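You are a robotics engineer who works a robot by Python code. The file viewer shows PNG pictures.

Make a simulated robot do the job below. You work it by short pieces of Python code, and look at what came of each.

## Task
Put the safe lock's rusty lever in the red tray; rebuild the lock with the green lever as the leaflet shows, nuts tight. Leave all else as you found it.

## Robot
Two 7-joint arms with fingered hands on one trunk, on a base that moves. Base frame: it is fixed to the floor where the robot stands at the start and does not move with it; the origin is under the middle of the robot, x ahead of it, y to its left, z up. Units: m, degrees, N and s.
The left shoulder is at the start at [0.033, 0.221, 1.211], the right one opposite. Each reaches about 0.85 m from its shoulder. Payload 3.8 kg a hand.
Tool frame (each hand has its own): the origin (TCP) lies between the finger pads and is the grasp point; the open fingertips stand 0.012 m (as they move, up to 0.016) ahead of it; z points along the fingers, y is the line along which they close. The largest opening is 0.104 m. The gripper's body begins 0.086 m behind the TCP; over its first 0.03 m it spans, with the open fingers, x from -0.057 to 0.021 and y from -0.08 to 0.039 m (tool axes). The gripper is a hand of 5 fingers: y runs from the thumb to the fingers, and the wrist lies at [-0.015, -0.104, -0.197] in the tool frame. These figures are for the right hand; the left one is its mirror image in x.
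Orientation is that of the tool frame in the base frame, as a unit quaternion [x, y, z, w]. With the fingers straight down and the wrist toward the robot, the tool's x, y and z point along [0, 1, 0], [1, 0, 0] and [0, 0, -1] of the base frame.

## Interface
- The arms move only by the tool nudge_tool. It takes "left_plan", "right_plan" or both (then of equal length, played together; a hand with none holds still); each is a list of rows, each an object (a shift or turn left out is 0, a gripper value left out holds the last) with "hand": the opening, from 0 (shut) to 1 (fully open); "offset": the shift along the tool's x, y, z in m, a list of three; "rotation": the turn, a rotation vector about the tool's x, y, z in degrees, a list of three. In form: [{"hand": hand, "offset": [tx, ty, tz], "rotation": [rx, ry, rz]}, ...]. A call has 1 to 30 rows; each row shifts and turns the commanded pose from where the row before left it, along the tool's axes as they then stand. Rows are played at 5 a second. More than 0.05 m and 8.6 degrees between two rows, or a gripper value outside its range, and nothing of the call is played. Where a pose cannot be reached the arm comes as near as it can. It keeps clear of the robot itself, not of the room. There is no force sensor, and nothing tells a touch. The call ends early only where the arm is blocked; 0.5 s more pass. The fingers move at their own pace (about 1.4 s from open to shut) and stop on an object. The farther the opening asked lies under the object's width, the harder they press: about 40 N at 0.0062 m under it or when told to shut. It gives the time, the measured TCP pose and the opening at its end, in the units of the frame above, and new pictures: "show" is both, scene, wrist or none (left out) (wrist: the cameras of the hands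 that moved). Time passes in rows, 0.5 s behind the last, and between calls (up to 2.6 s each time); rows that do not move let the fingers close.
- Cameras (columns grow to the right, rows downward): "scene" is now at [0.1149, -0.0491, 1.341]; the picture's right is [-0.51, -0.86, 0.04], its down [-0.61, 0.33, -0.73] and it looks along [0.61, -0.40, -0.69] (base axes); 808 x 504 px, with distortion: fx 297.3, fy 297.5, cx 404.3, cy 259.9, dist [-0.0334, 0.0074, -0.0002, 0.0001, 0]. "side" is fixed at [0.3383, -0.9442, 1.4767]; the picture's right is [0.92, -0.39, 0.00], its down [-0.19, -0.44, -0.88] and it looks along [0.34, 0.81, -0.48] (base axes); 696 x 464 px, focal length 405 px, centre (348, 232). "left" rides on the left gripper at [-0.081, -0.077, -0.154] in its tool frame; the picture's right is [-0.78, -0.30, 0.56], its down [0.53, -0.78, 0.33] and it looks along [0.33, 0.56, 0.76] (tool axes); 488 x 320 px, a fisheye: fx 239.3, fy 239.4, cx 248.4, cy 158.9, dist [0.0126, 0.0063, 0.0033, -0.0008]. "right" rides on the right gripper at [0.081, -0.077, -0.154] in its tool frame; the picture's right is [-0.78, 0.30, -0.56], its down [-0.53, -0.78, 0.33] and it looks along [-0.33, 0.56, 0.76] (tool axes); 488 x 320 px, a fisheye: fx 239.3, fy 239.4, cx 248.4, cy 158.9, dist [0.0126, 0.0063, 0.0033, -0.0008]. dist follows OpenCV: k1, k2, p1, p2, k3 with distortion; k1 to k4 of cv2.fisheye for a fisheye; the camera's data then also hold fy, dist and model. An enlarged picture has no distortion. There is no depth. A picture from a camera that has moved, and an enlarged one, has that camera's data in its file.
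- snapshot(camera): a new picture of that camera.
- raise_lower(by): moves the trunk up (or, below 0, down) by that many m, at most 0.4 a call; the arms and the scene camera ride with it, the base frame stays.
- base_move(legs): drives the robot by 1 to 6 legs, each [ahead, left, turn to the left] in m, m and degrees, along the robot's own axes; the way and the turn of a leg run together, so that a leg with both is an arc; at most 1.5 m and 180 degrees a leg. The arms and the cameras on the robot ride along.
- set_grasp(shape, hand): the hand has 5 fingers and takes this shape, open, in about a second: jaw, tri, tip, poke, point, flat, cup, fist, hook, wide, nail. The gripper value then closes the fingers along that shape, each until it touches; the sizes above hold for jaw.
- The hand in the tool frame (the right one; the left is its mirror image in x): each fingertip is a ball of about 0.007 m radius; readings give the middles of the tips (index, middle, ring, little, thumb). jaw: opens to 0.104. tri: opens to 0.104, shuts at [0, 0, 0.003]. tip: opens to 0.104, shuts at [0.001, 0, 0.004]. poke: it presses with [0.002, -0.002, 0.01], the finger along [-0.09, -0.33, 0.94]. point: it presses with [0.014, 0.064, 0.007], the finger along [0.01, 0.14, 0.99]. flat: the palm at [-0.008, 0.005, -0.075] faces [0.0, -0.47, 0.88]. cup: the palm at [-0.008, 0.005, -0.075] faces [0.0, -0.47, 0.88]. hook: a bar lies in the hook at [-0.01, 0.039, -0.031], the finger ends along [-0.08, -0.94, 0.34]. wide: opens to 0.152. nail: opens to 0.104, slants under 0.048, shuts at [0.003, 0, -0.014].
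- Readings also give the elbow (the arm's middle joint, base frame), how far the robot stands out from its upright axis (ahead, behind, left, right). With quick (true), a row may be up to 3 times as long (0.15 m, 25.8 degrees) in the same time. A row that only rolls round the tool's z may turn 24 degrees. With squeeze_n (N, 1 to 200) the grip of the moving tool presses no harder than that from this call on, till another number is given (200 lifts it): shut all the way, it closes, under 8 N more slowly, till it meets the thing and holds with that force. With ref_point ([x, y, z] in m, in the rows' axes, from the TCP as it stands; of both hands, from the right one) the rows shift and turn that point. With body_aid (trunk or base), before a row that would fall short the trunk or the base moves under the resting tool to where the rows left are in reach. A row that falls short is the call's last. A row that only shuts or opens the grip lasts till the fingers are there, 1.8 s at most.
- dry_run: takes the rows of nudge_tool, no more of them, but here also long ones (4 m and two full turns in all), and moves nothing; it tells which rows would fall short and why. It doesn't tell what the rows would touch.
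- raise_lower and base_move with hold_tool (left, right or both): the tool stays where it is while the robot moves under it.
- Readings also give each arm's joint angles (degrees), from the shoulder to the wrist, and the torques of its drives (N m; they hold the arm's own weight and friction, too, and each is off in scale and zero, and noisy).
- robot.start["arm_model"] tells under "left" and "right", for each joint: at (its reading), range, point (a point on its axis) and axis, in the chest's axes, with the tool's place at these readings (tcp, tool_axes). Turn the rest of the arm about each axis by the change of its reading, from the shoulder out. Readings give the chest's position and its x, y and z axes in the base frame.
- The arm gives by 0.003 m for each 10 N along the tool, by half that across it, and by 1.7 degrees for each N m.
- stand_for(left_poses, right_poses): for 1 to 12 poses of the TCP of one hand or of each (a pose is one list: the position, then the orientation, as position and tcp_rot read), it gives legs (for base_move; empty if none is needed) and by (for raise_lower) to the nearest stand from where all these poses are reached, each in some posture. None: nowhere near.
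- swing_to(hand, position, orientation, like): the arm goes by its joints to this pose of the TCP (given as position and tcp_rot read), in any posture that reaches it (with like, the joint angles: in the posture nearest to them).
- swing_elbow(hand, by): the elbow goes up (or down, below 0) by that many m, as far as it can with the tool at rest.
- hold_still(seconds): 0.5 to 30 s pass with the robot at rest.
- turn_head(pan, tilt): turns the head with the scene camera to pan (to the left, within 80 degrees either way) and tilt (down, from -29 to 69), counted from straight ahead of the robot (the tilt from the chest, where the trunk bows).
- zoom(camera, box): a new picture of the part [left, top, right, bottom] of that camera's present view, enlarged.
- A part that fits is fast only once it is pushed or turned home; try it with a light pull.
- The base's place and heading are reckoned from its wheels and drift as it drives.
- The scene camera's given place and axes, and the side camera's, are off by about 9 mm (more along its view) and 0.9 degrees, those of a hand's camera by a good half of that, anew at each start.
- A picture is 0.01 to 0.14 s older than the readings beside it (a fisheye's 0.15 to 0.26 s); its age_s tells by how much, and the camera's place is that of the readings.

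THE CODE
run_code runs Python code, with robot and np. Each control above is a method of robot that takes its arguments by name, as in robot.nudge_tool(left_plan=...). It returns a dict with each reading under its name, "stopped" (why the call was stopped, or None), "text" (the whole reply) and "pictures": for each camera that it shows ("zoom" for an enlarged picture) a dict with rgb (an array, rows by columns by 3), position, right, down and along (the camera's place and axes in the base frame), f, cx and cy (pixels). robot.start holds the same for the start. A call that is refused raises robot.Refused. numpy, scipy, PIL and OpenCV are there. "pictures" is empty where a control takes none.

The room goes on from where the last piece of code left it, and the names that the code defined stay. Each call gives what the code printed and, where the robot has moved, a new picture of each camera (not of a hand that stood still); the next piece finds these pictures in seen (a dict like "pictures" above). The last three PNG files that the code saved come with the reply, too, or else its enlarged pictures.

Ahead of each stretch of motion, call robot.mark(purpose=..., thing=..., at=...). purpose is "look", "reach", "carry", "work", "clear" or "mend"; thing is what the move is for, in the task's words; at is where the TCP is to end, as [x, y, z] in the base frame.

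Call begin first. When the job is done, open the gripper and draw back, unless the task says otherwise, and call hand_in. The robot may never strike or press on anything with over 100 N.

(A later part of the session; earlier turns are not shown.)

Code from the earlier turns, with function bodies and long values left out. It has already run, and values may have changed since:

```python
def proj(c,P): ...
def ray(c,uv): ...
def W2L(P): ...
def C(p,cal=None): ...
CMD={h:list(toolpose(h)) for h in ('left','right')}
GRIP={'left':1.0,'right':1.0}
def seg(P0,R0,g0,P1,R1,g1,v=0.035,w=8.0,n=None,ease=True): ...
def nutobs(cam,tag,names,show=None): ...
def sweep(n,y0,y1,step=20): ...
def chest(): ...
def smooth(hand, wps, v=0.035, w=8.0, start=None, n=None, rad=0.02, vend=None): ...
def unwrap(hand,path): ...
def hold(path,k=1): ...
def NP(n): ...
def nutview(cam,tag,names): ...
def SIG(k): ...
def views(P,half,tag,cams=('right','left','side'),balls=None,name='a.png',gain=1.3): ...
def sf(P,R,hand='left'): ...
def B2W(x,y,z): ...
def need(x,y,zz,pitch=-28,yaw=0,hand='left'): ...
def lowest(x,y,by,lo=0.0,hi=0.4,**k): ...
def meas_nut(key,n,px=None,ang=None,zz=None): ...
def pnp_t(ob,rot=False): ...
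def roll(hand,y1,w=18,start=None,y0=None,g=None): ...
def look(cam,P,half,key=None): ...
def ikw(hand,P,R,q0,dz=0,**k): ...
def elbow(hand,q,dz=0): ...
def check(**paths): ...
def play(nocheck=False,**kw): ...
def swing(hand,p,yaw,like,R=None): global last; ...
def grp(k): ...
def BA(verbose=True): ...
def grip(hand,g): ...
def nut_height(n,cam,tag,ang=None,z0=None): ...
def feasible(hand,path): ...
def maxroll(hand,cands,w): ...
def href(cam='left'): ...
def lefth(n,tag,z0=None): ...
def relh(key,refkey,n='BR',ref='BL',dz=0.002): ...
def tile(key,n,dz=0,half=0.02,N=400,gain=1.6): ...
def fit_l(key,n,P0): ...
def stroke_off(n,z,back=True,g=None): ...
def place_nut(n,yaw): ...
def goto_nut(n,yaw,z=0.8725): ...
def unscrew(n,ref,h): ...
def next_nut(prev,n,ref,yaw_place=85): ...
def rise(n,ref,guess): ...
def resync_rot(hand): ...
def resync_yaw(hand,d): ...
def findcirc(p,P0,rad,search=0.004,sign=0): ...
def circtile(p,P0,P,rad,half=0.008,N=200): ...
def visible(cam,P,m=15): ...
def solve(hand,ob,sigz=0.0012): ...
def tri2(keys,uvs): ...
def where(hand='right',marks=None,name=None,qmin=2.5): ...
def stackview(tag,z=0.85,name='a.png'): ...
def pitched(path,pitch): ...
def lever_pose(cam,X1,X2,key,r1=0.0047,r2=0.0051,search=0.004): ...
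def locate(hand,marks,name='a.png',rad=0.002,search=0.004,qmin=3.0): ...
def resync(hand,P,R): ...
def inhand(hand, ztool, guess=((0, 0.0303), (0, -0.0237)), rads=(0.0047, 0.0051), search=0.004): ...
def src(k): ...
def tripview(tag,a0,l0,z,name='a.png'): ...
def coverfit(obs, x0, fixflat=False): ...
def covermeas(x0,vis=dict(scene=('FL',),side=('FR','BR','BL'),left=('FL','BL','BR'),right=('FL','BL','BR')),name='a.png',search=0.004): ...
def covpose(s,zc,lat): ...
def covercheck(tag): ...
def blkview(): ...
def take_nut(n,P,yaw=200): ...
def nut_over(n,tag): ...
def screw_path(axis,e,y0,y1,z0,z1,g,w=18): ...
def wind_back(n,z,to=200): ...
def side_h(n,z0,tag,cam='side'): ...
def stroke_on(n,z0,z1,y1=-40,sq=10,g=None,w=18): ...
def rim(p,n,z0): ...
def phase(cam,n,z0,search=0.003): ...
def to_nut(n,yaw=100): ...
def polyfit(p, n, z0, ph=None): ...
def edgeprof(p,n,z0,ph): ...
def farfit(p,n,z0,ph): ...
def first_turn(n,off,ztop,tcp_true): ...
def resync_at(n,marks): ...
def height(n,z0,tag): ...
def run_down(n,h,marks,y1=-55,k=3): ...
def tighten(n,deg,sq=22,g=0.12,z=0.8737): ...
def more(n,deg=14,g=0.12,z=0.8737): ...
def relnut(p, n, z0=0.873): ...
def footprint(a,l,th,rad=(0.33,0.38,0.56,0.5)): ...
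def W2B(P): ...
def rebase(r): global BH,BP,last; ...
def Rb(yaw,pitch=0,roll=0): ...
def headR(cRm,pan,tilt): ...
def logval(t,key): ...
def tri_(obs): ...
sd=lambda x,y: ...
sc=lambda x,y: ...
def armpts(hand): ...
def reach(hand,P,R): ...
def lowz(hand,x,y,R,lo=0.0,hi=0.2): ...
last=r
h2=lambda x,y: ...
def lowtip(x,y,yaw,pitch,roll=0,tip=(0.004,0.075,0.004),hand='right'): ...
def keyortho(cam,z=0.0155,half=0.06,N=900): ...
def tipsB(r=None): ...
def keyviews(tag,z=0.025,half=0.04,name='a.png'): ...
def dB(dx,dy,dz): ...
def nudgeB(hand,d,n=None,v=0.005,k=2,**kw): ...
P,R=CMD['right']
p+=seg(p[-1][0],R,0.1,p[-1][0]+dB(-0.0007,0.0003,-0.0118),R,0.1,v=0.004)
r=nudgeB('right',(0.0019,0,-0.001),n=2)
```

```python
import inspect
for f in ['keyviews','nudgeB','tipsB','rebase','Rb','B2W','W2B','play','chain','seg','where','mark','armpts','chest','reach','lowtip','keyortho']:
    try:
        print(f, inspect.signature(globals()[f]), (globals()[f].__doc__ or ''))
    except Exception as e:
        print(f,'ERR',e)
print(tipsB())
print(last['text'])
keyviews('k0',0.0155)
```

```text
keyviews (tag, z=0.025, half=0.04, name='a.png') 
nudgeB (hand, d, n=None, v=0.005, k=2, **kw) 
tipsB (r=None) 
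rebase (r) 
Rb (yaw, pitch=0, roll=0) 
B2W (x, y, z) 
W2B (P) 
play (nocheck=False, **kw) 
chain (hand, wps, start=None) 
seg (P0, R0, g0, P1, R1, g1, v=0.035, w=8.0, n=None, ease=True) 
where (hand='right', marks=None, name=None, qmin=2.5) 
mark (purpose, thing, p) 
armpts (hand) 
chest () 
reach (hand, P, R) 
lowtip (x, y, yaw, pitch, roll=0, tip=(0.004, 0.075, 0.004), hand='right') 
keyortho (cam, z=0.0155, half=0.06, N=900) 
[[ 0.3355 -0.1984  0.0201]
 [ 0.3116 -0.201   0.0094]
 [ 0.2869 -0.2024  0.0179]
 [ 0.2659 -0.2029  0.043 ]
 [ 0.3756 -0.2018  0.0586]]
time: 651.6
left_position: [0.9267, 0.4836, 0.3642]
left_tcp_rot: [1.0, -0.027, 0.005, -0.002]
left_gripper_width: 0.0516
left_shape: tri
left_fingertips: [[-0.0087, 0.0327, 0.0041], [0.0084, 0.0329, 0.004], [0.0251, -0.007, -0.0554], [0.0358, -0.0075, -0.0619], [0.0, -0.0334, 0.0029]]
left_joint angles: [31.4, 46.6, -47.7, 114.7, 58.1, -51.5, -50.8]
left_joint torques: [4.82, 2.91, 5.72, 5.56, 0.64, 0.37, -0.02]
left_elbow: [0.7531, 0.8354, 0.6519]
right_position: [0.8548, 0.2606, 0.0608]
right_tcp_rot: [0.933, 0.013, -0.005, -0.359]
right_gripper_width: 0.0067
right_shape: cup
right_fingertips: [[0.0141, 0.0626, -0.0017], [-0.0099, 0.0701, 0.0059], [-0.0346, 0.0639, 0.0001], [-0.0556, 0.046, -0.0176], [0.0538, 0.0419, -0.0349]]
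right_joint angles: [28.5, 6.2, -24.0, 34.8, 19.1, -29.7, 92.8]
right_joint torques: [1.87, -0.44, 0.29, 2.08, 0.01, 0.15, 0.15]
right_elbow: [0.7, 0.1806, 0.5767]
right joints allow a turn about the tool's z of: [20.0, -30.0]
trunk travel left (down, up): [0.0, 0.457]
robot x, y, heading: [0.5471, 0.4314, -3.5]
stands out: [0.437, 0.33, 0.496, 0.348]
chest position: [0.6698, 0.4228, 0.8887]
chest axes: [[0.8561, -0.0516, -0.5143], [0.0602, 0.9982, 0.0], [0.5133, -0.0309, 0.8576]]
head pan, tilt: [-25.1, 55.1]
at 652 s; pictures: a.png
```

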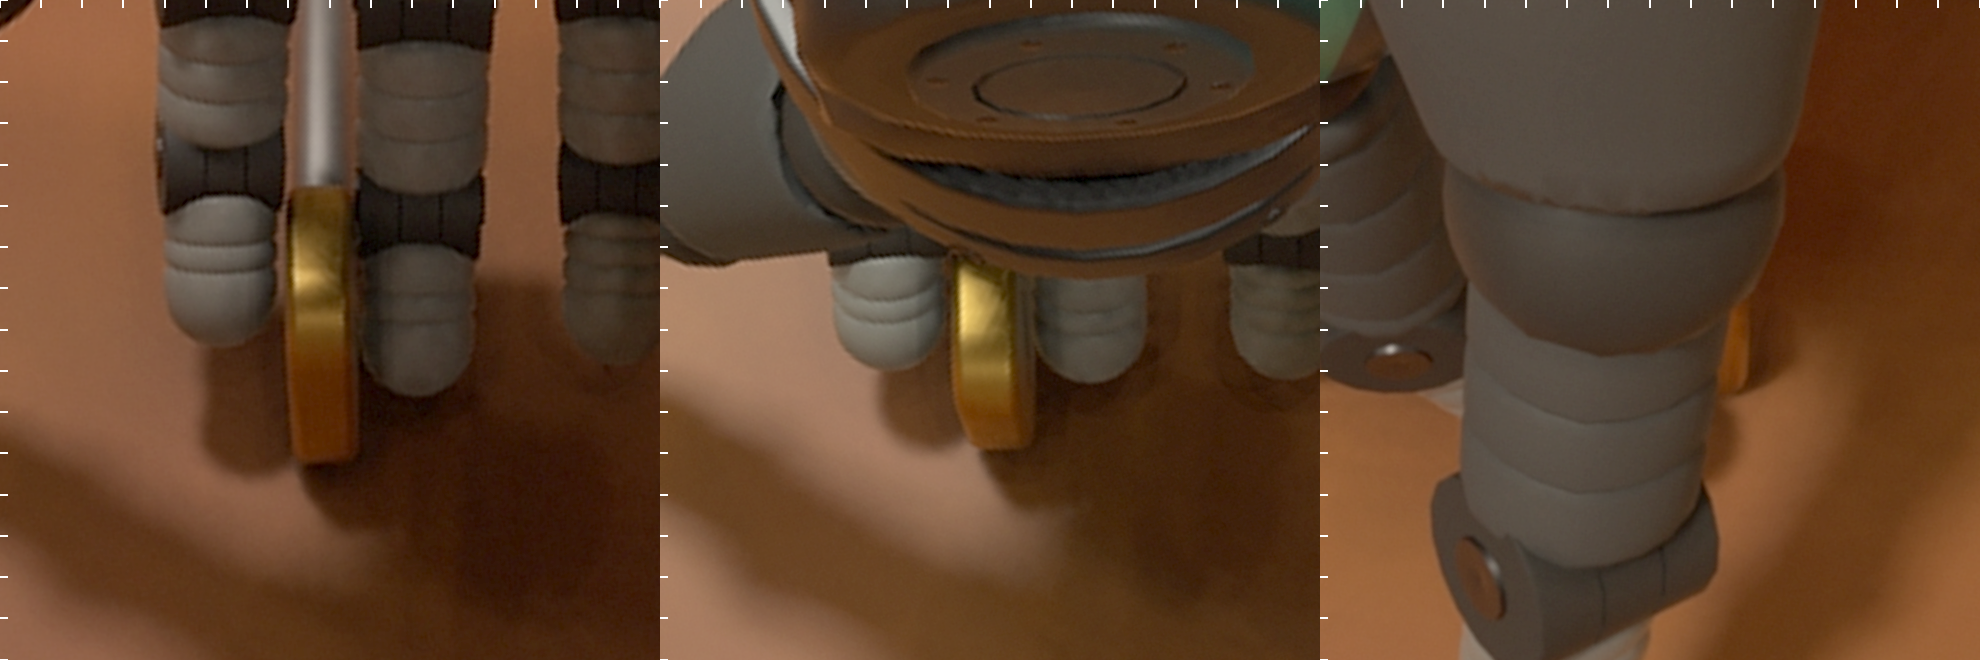

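```python
robot.mark(purpose='mend',thing='dropped key',at=[0.8548,0.2606,0.0608])
r=robot.set_grasp(shape='tri',hand='right')
last=r; GRIP['right']=1.0
print(r['stopped'], r['right_fingertips'], r['right_gripper_width'], r['right_position'])
print(tipsB())
keyviews('k1',0.0155)
```

```text
None [[0.0096, 0.0585, 0.0029], [-0.0101, 0.0591, 0.0037], [-0.0248, -0.0075, -0.0527], [-0.0365, -0.0087, -0.0582], [0.0038, -0.0555, 0.0029]] 0.0993 [0.8547, 0.2607, 0.0608]
[[ 0.3304 -0.1926  0.0194]
 [ 0.3107 -0.1943  0.0184]
 [ 0.2951 -0.184   0.1049]
 [ 0.2837 -0.1878  0.1098]
 [ 0.3172 -0.1089  0.0959]]
at 653 s; pictures: scene, right, side, a.png
```

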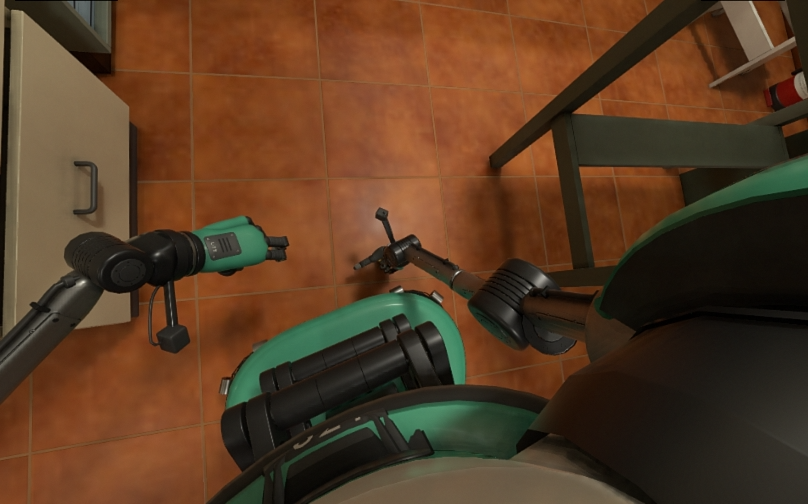

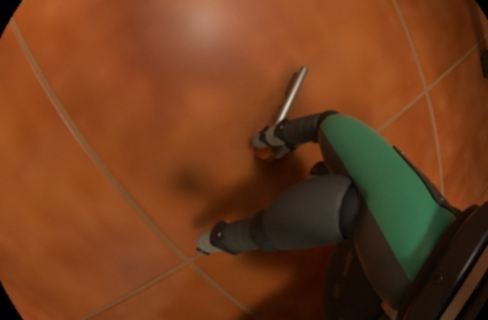

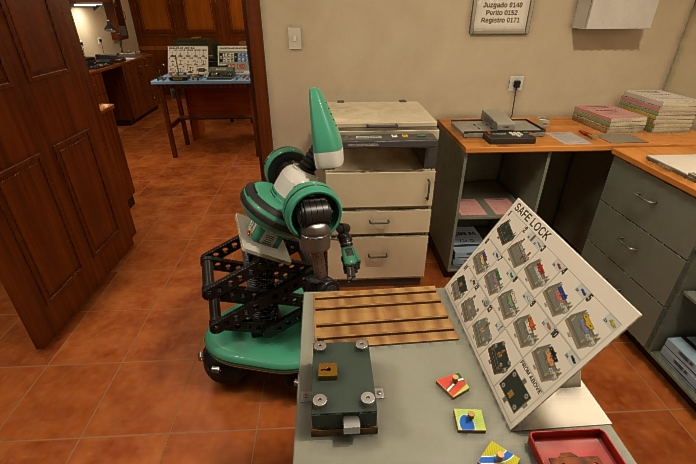

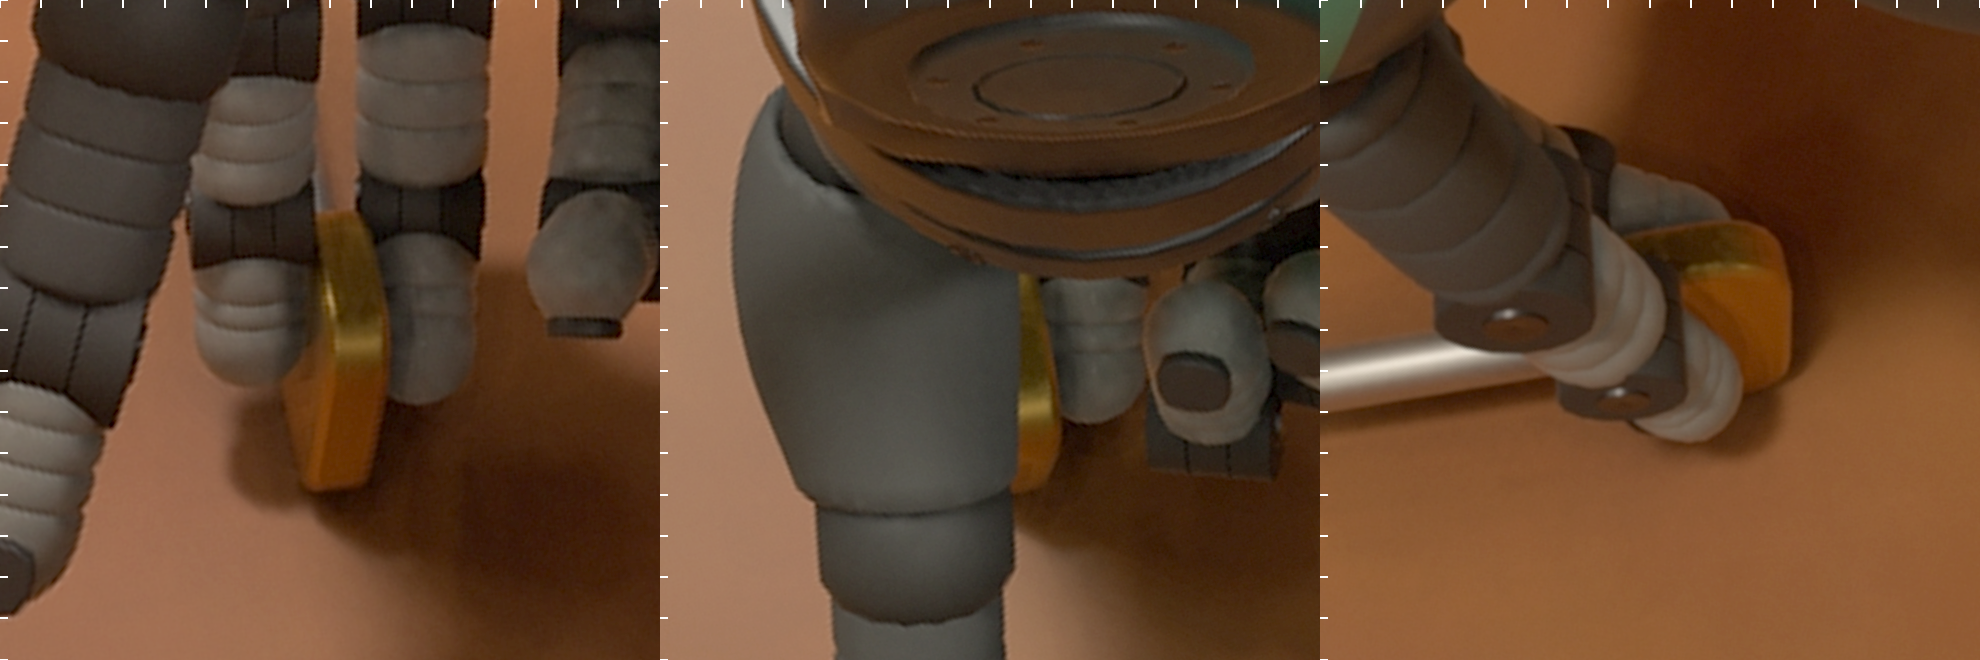

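```python
r=robot.hold_still(seconds=0.5); last=r
print(r['right_fingertips'])
from PIL import Image
zs=[]
for cam,z in [('right',None),('left',None)]:
    p=robot.snapshot(camera=cam)['pictures'][cam]
    Image.fromarray(p['rgb']).resize((976,640),Image.BICUBIC).save(f'{cam}_k.png')
keyviews('k2',0.0155,half=0.075)
```

```text
[[0.0105, 0.0568, 0.0037], [-0.0105, 0.0587, 0.0042], [-0.0256, -0.0086, -0.0549], [-0.0361, -0.0081, -0.0621], [0.0001, -0.0592, 0.0007]]
at 653 s; pictures: scene, side, right_k.png, left_k.png, a.png
```

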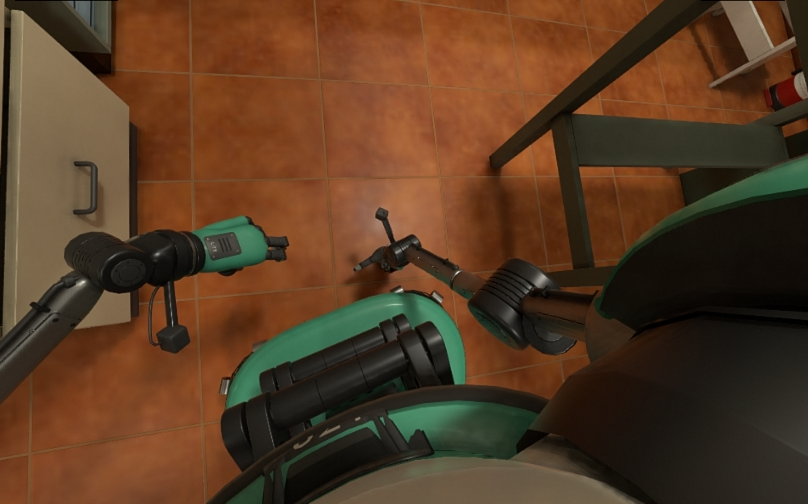

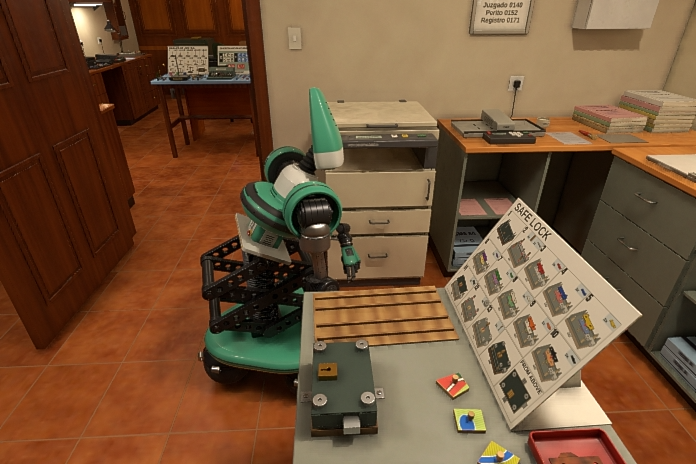

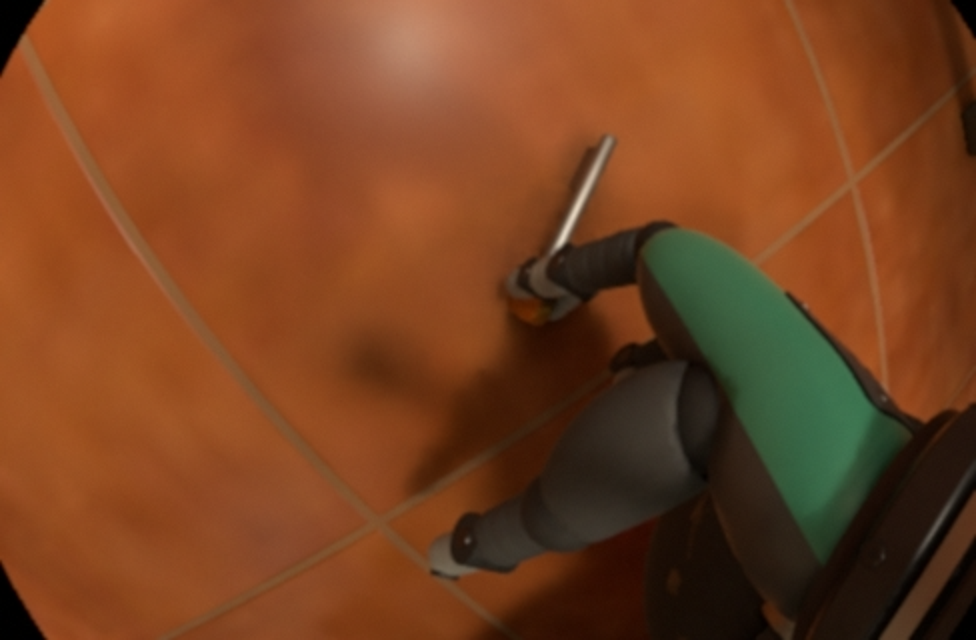

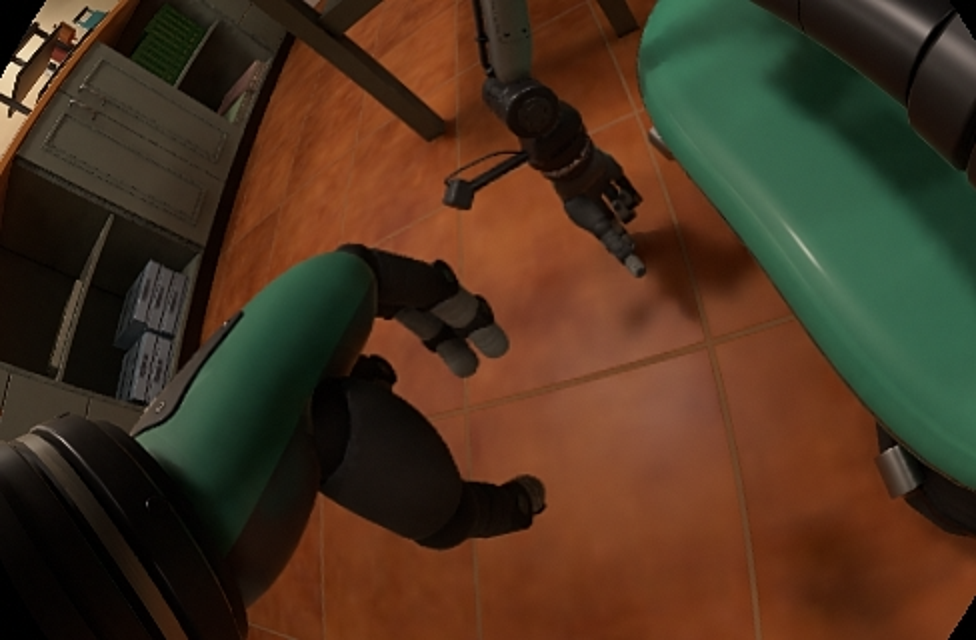

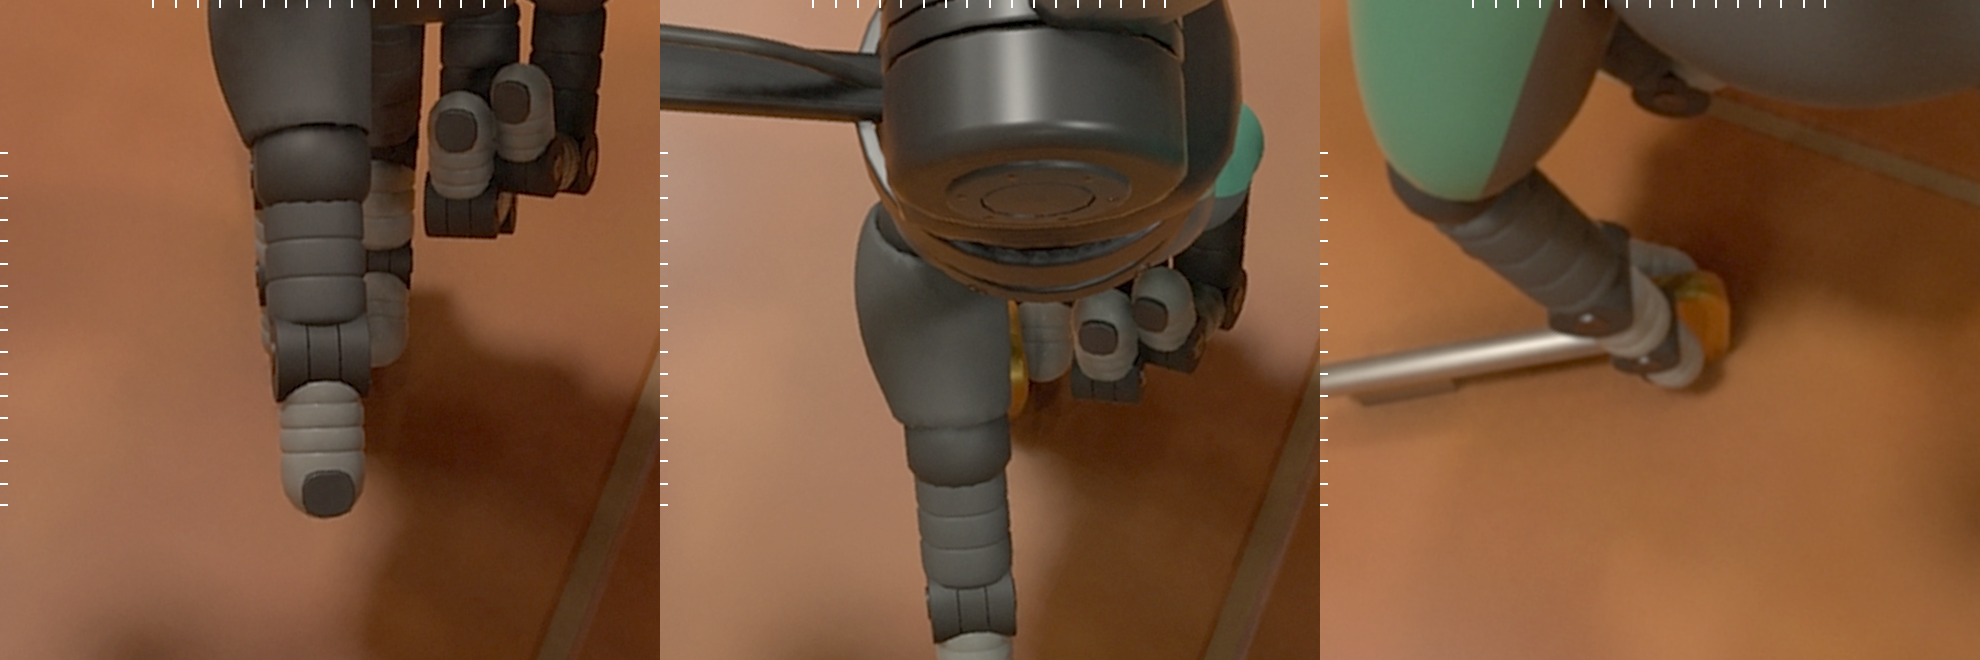

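```python
z0=robot.zoom(camera='right',box=[230,50,350,170])['pictures']['zoom']['rgb']
nudgeB('right',(0,0,0.008),v=0.003,k=1)
print(last['right_fingertips'], tipsB()[:2])
z1=robot.zoom(camera='right',box=[230,50,350,170])['pictures']['zoom']['rgb']
Image.fromarray(np.hstack([np.array(Image.fromarray(z).resize((700,700))) for z in (z0,z1)])).save('b.png')
keyviews('k3',0.0235,half=0.06)
```

```text
[[0.0087, 0.0593, 0.0031], [-0.0089, 0.0604, 0.0041], [-0.0256, -0.0086, -0.0549], [-0.0361, -0.0081, -0.0621], [-0.0001, -0.0597, 0.0016]] [[ 0.3302 -0.1936  0.0285]
 [ 0.3127 -0.1953  0.0271]]
at 655 s; pictures: scene, right, side, b.png, a.png
```

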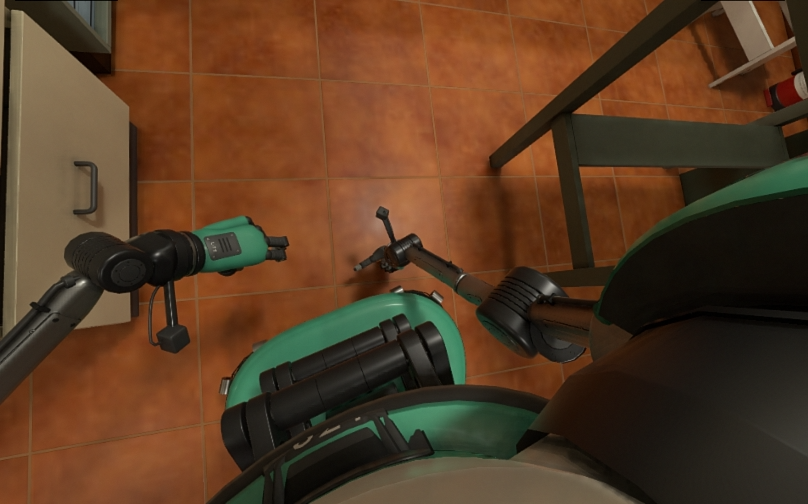

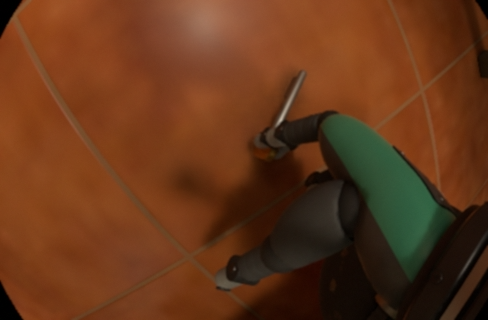

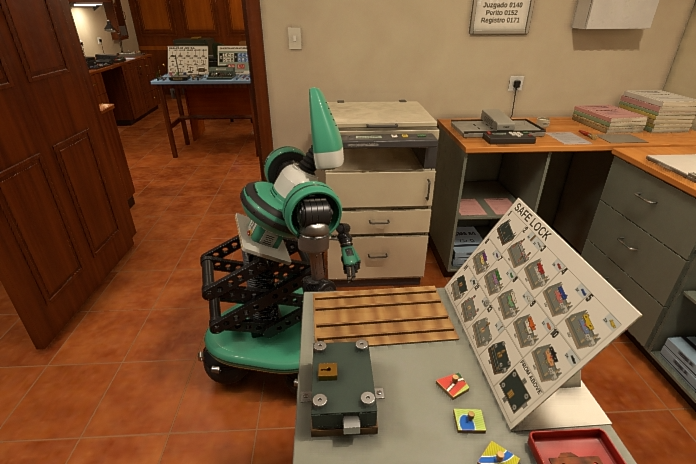

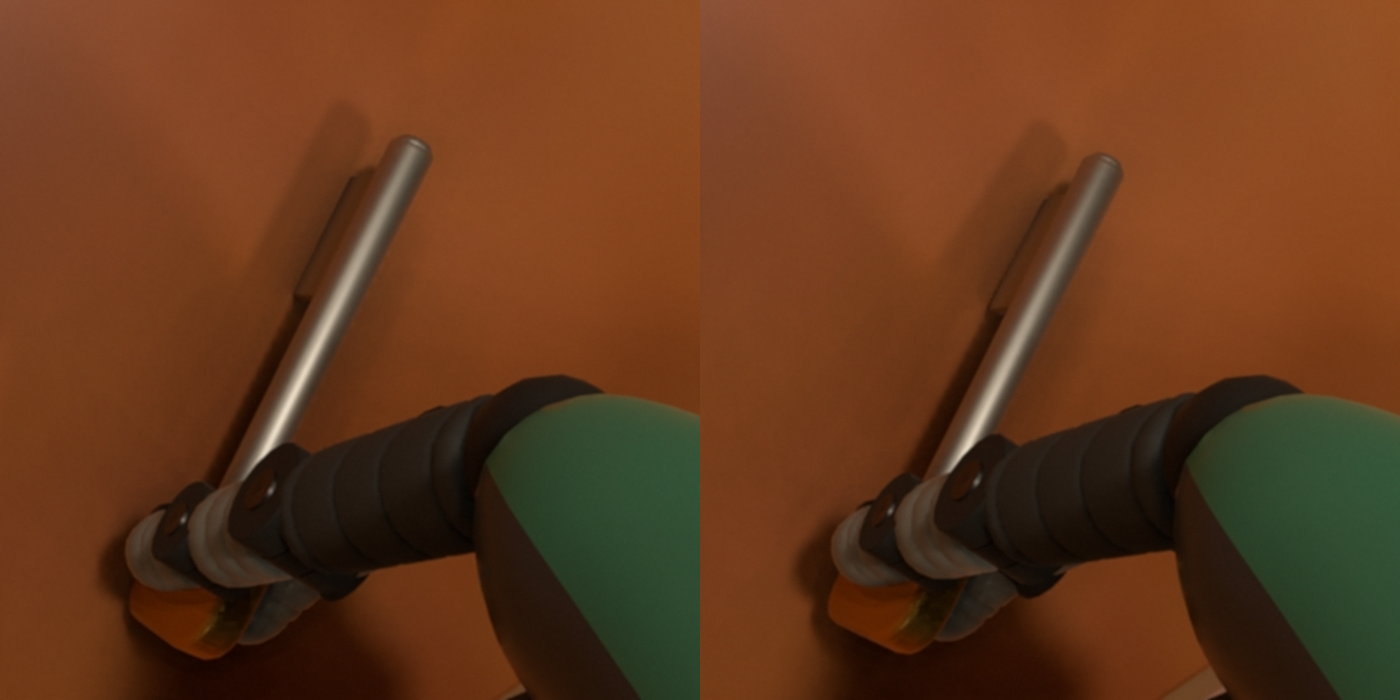

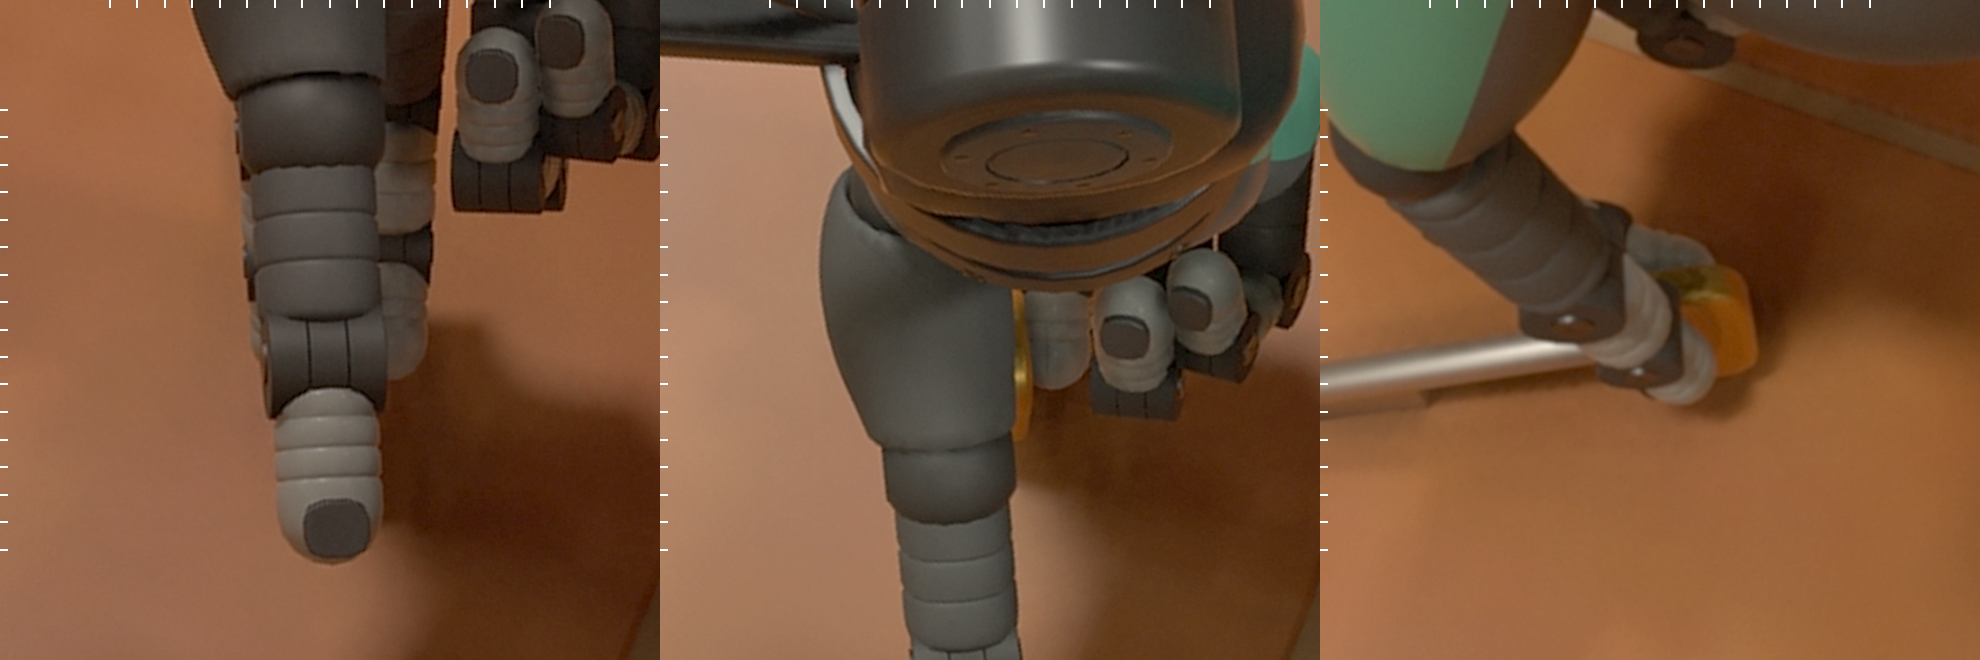

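```python
a=robot.zoom(camera='right',box=[245,112,305,172])['pictures']['zoom']
print(a['rgb'].shape)
ims=[np.array(Image.fromarray(a['rgb']).resize((660,660),Image.BICUBIC))]
T=np.array(last['right_position']); 
from scipy.spatial.transform import Rotation as Rot
Rt=Rot.from_quat(last['right_tcp_rot']).as_matrix()
Pc=T+Rt@np.array([0,0.056,0.003])
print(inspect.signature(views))
views(Pc,0.03,'kk',['scene','left'])
Image.fromarray(ims[0]).save('b.png')
print(last['right_joint torques'])
```

```text
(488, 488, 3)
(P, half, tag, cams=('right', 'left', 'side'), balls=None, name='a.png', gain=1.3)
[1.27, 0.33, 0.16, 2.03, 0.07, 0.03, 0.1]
at 655 s; pictures: a.png, b.png
```

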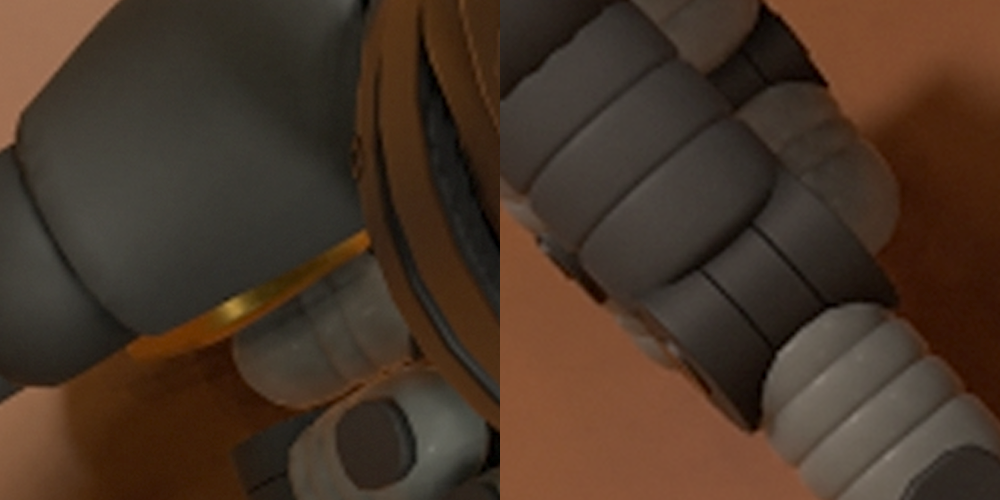

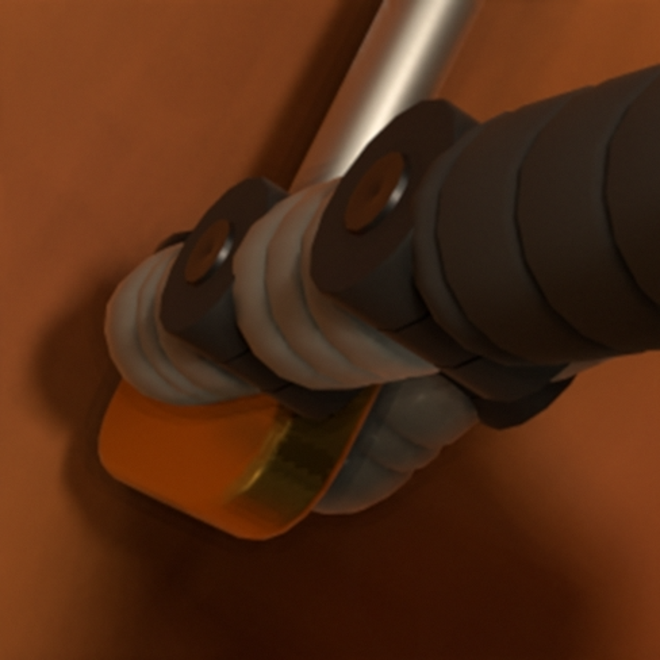

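```python
robot.mark(purpose='mend',thing='dropped key',at=[0.855,0.253,0.095])
d=np.array([np.cos(np.radians(-85)),np.sin(np.radians(-85))])
nudgeB('right',(d[0]*0.007,d[1]*0.007,0.025),v=0.006,k=1)
print(last['right_fingertips'], tipsB()[:2])
def z2(name='b.png',box1=[200,50,350,200],box2=[245,112,305,172]):
    a=robot.zoom(camera='right',box=box1)['pictures']['zoom']['rgb']
    b=robot.zoom(camera='right',box=box2)['pictures']['zoom']['rgb']
    Image.fromarray(np.hstack([np.array(Image.fromarray(z).resize((660,660),Image.BICUBIC)) for z in (a,b)])).save(name)
z2()
keyviews('k4',0.04,half=0.06)
```

```text
[[0.0088, 0.0578, 0.0023], [-0.0088, 0.0586, 0.0047], [-0.0256, -0.0086, -0.0549], [-0.0361, -0.0081, -0.0621], [-0.0001, -0.0597, 0.0016]] [[ 0.3302 -0.1993  0.0538]
 [ 0.3126 -0.1998  0.0514]]
at 659 s; pictures: scene, right, side, b.png, a.png
```

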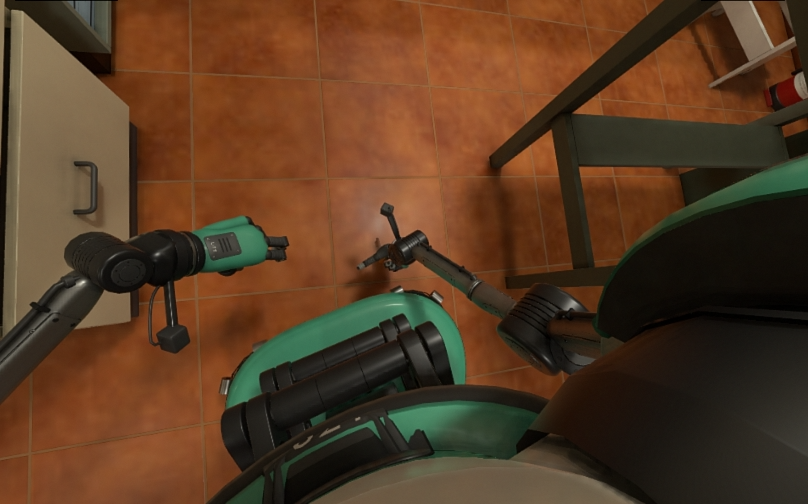

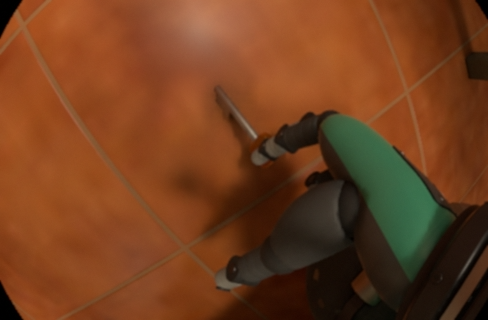

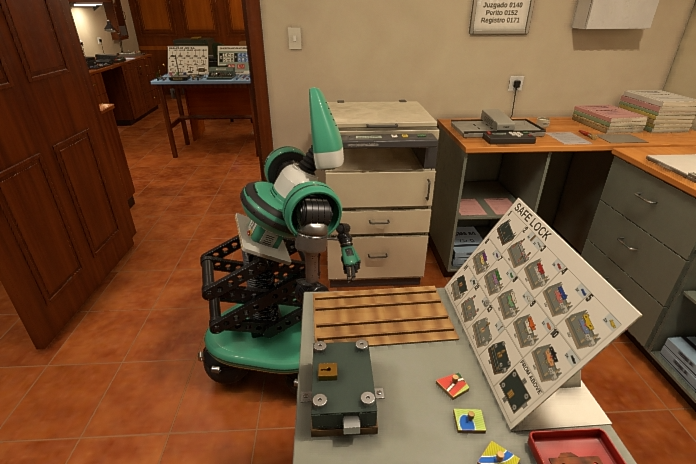

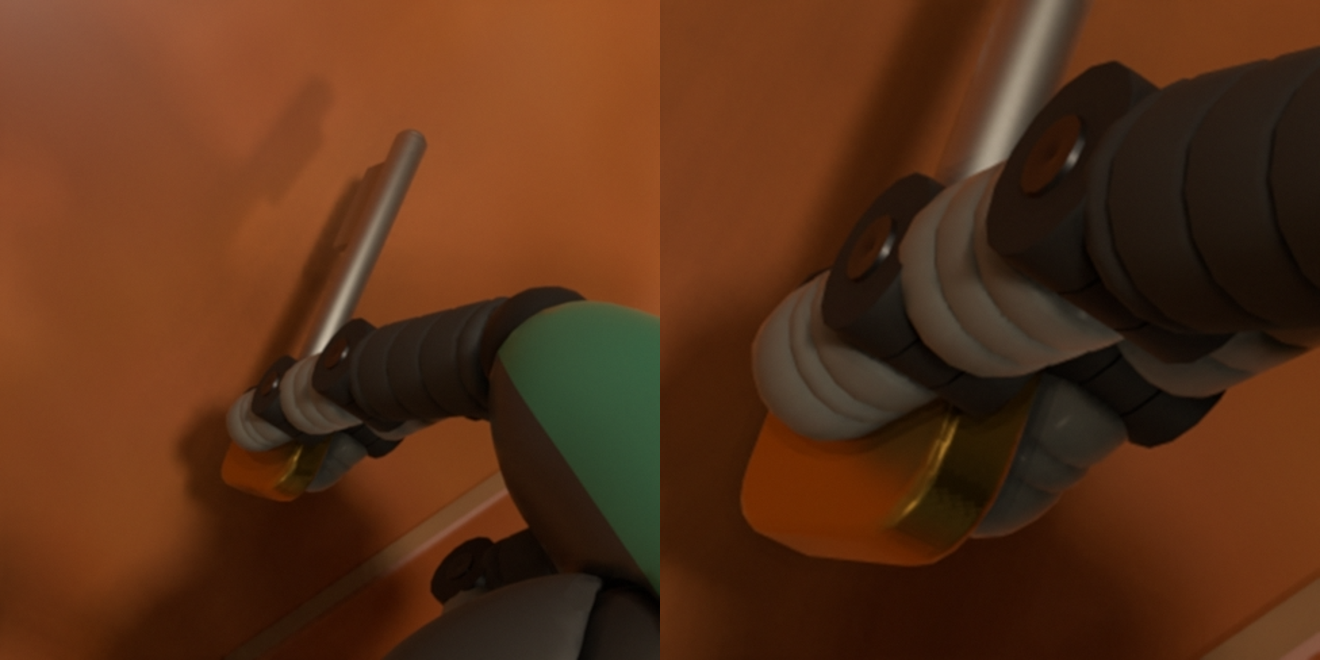

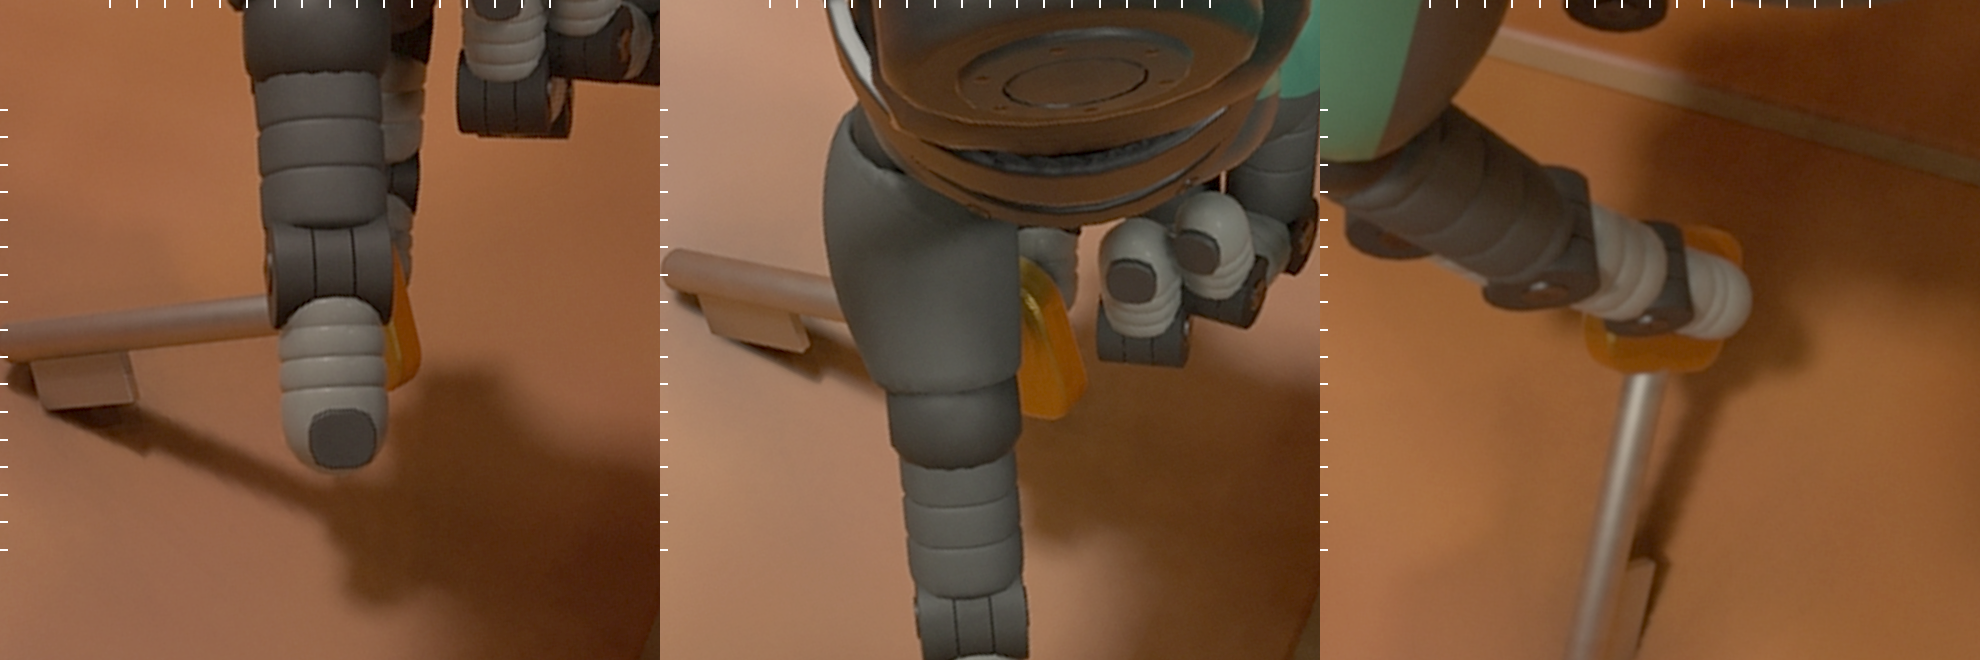

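```python
s=robot.snapshot(camera='right')
print({k:v for k,v in s.items() if k not in('pictures','text')}); print(s['text'][:600])
z2()
keyviews('k5',0.04,half=0.09)
```

```text
{'stopped': None, 'taken': ''}
taken
at 659 s; pictures: b.png, a.png
```

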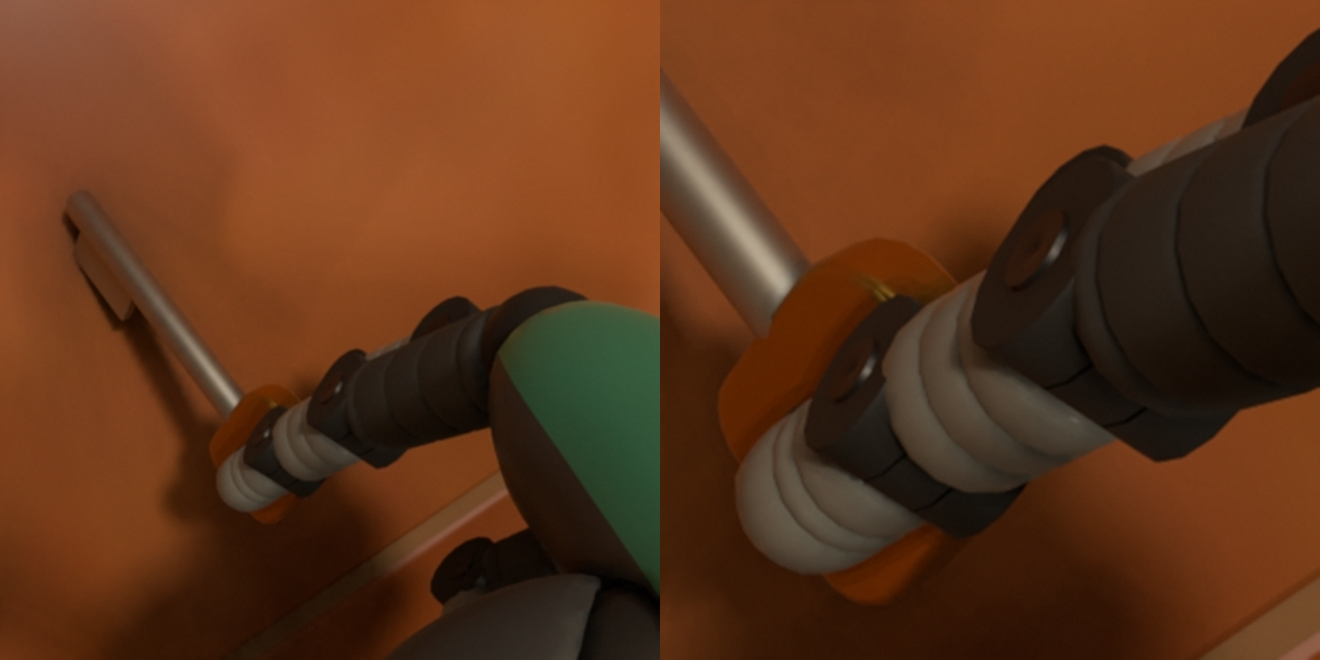

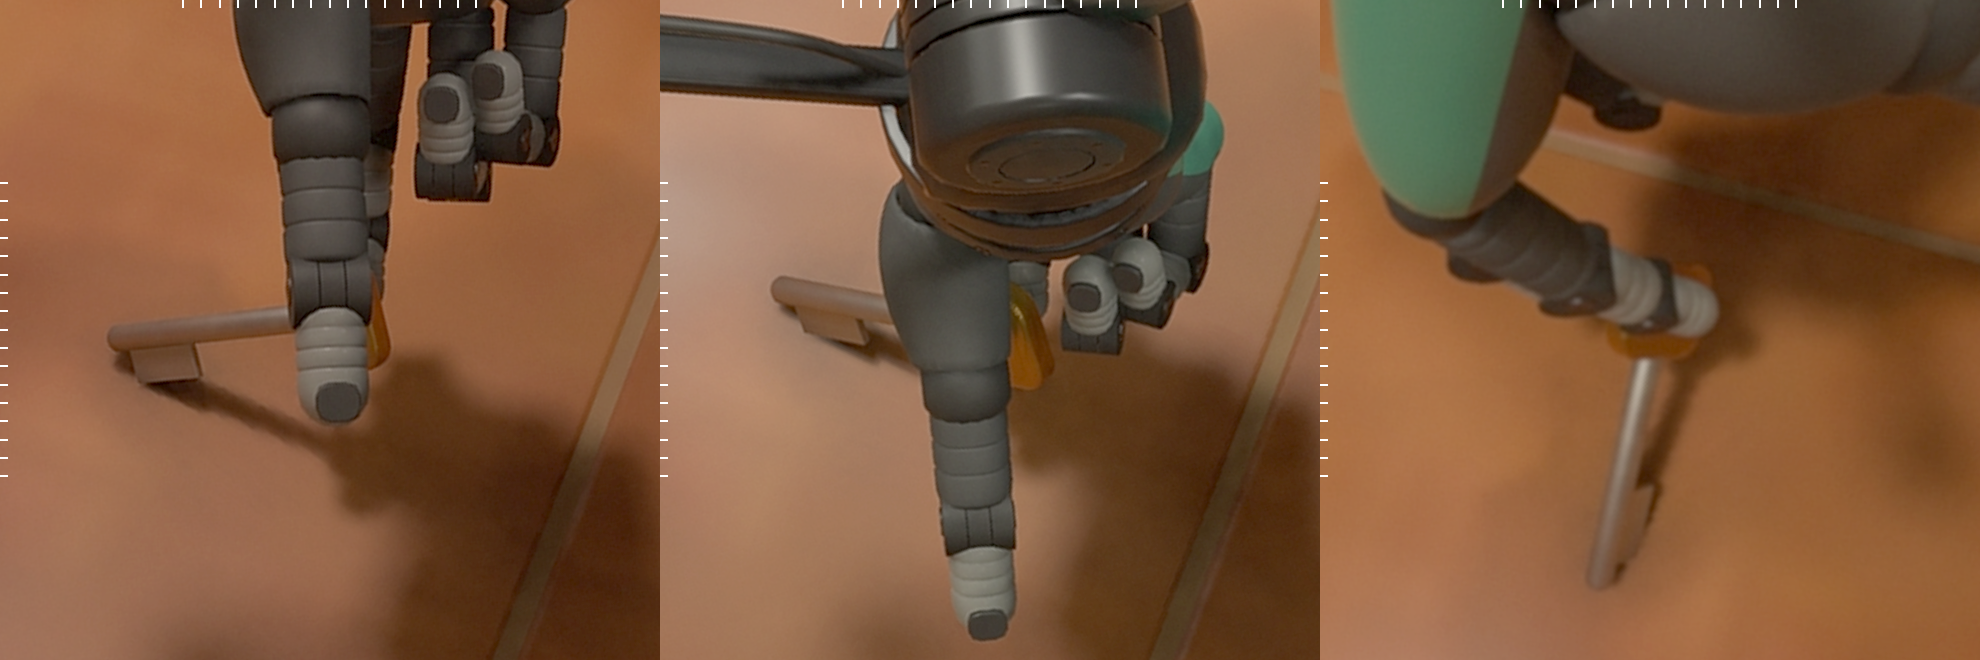

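```python
r=robot.hold_still(seconds=0.5); last=r
print(r['time'],r['right_fingertips'],r['right_position'],r['right_gripper_width']); print(tipsB())
z2()
T=np.array(last['right_position']); Rt=Rot.from_quat(last['right_tcp_rot']).as_matrix()
Pc=T+Rt@np.array([0.025,0.062,0.012])
views(Pc,0.07,'k6',['right','scene','left'])
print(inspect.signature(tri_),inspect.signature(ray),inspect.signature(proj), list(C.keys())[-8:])
```

```text
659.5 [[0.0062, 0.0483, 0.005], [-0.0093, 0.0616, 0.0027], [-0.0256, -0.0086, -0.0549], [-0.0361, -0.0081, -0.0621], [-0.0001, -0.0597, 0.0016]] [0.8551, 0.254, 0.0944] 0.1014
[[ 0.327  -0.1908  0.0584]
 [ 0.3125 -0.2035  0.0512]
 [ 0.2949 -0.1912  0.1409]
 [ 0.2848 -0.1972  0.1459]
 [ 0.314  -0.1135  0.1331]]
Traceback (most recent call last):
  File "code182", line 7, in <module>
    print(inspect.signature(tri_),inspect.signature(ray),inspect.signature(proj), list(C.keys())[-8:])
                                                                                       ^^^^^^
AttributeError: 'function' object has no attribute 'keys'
at 660 s; pictures: scene, side, b.png, a.png
```

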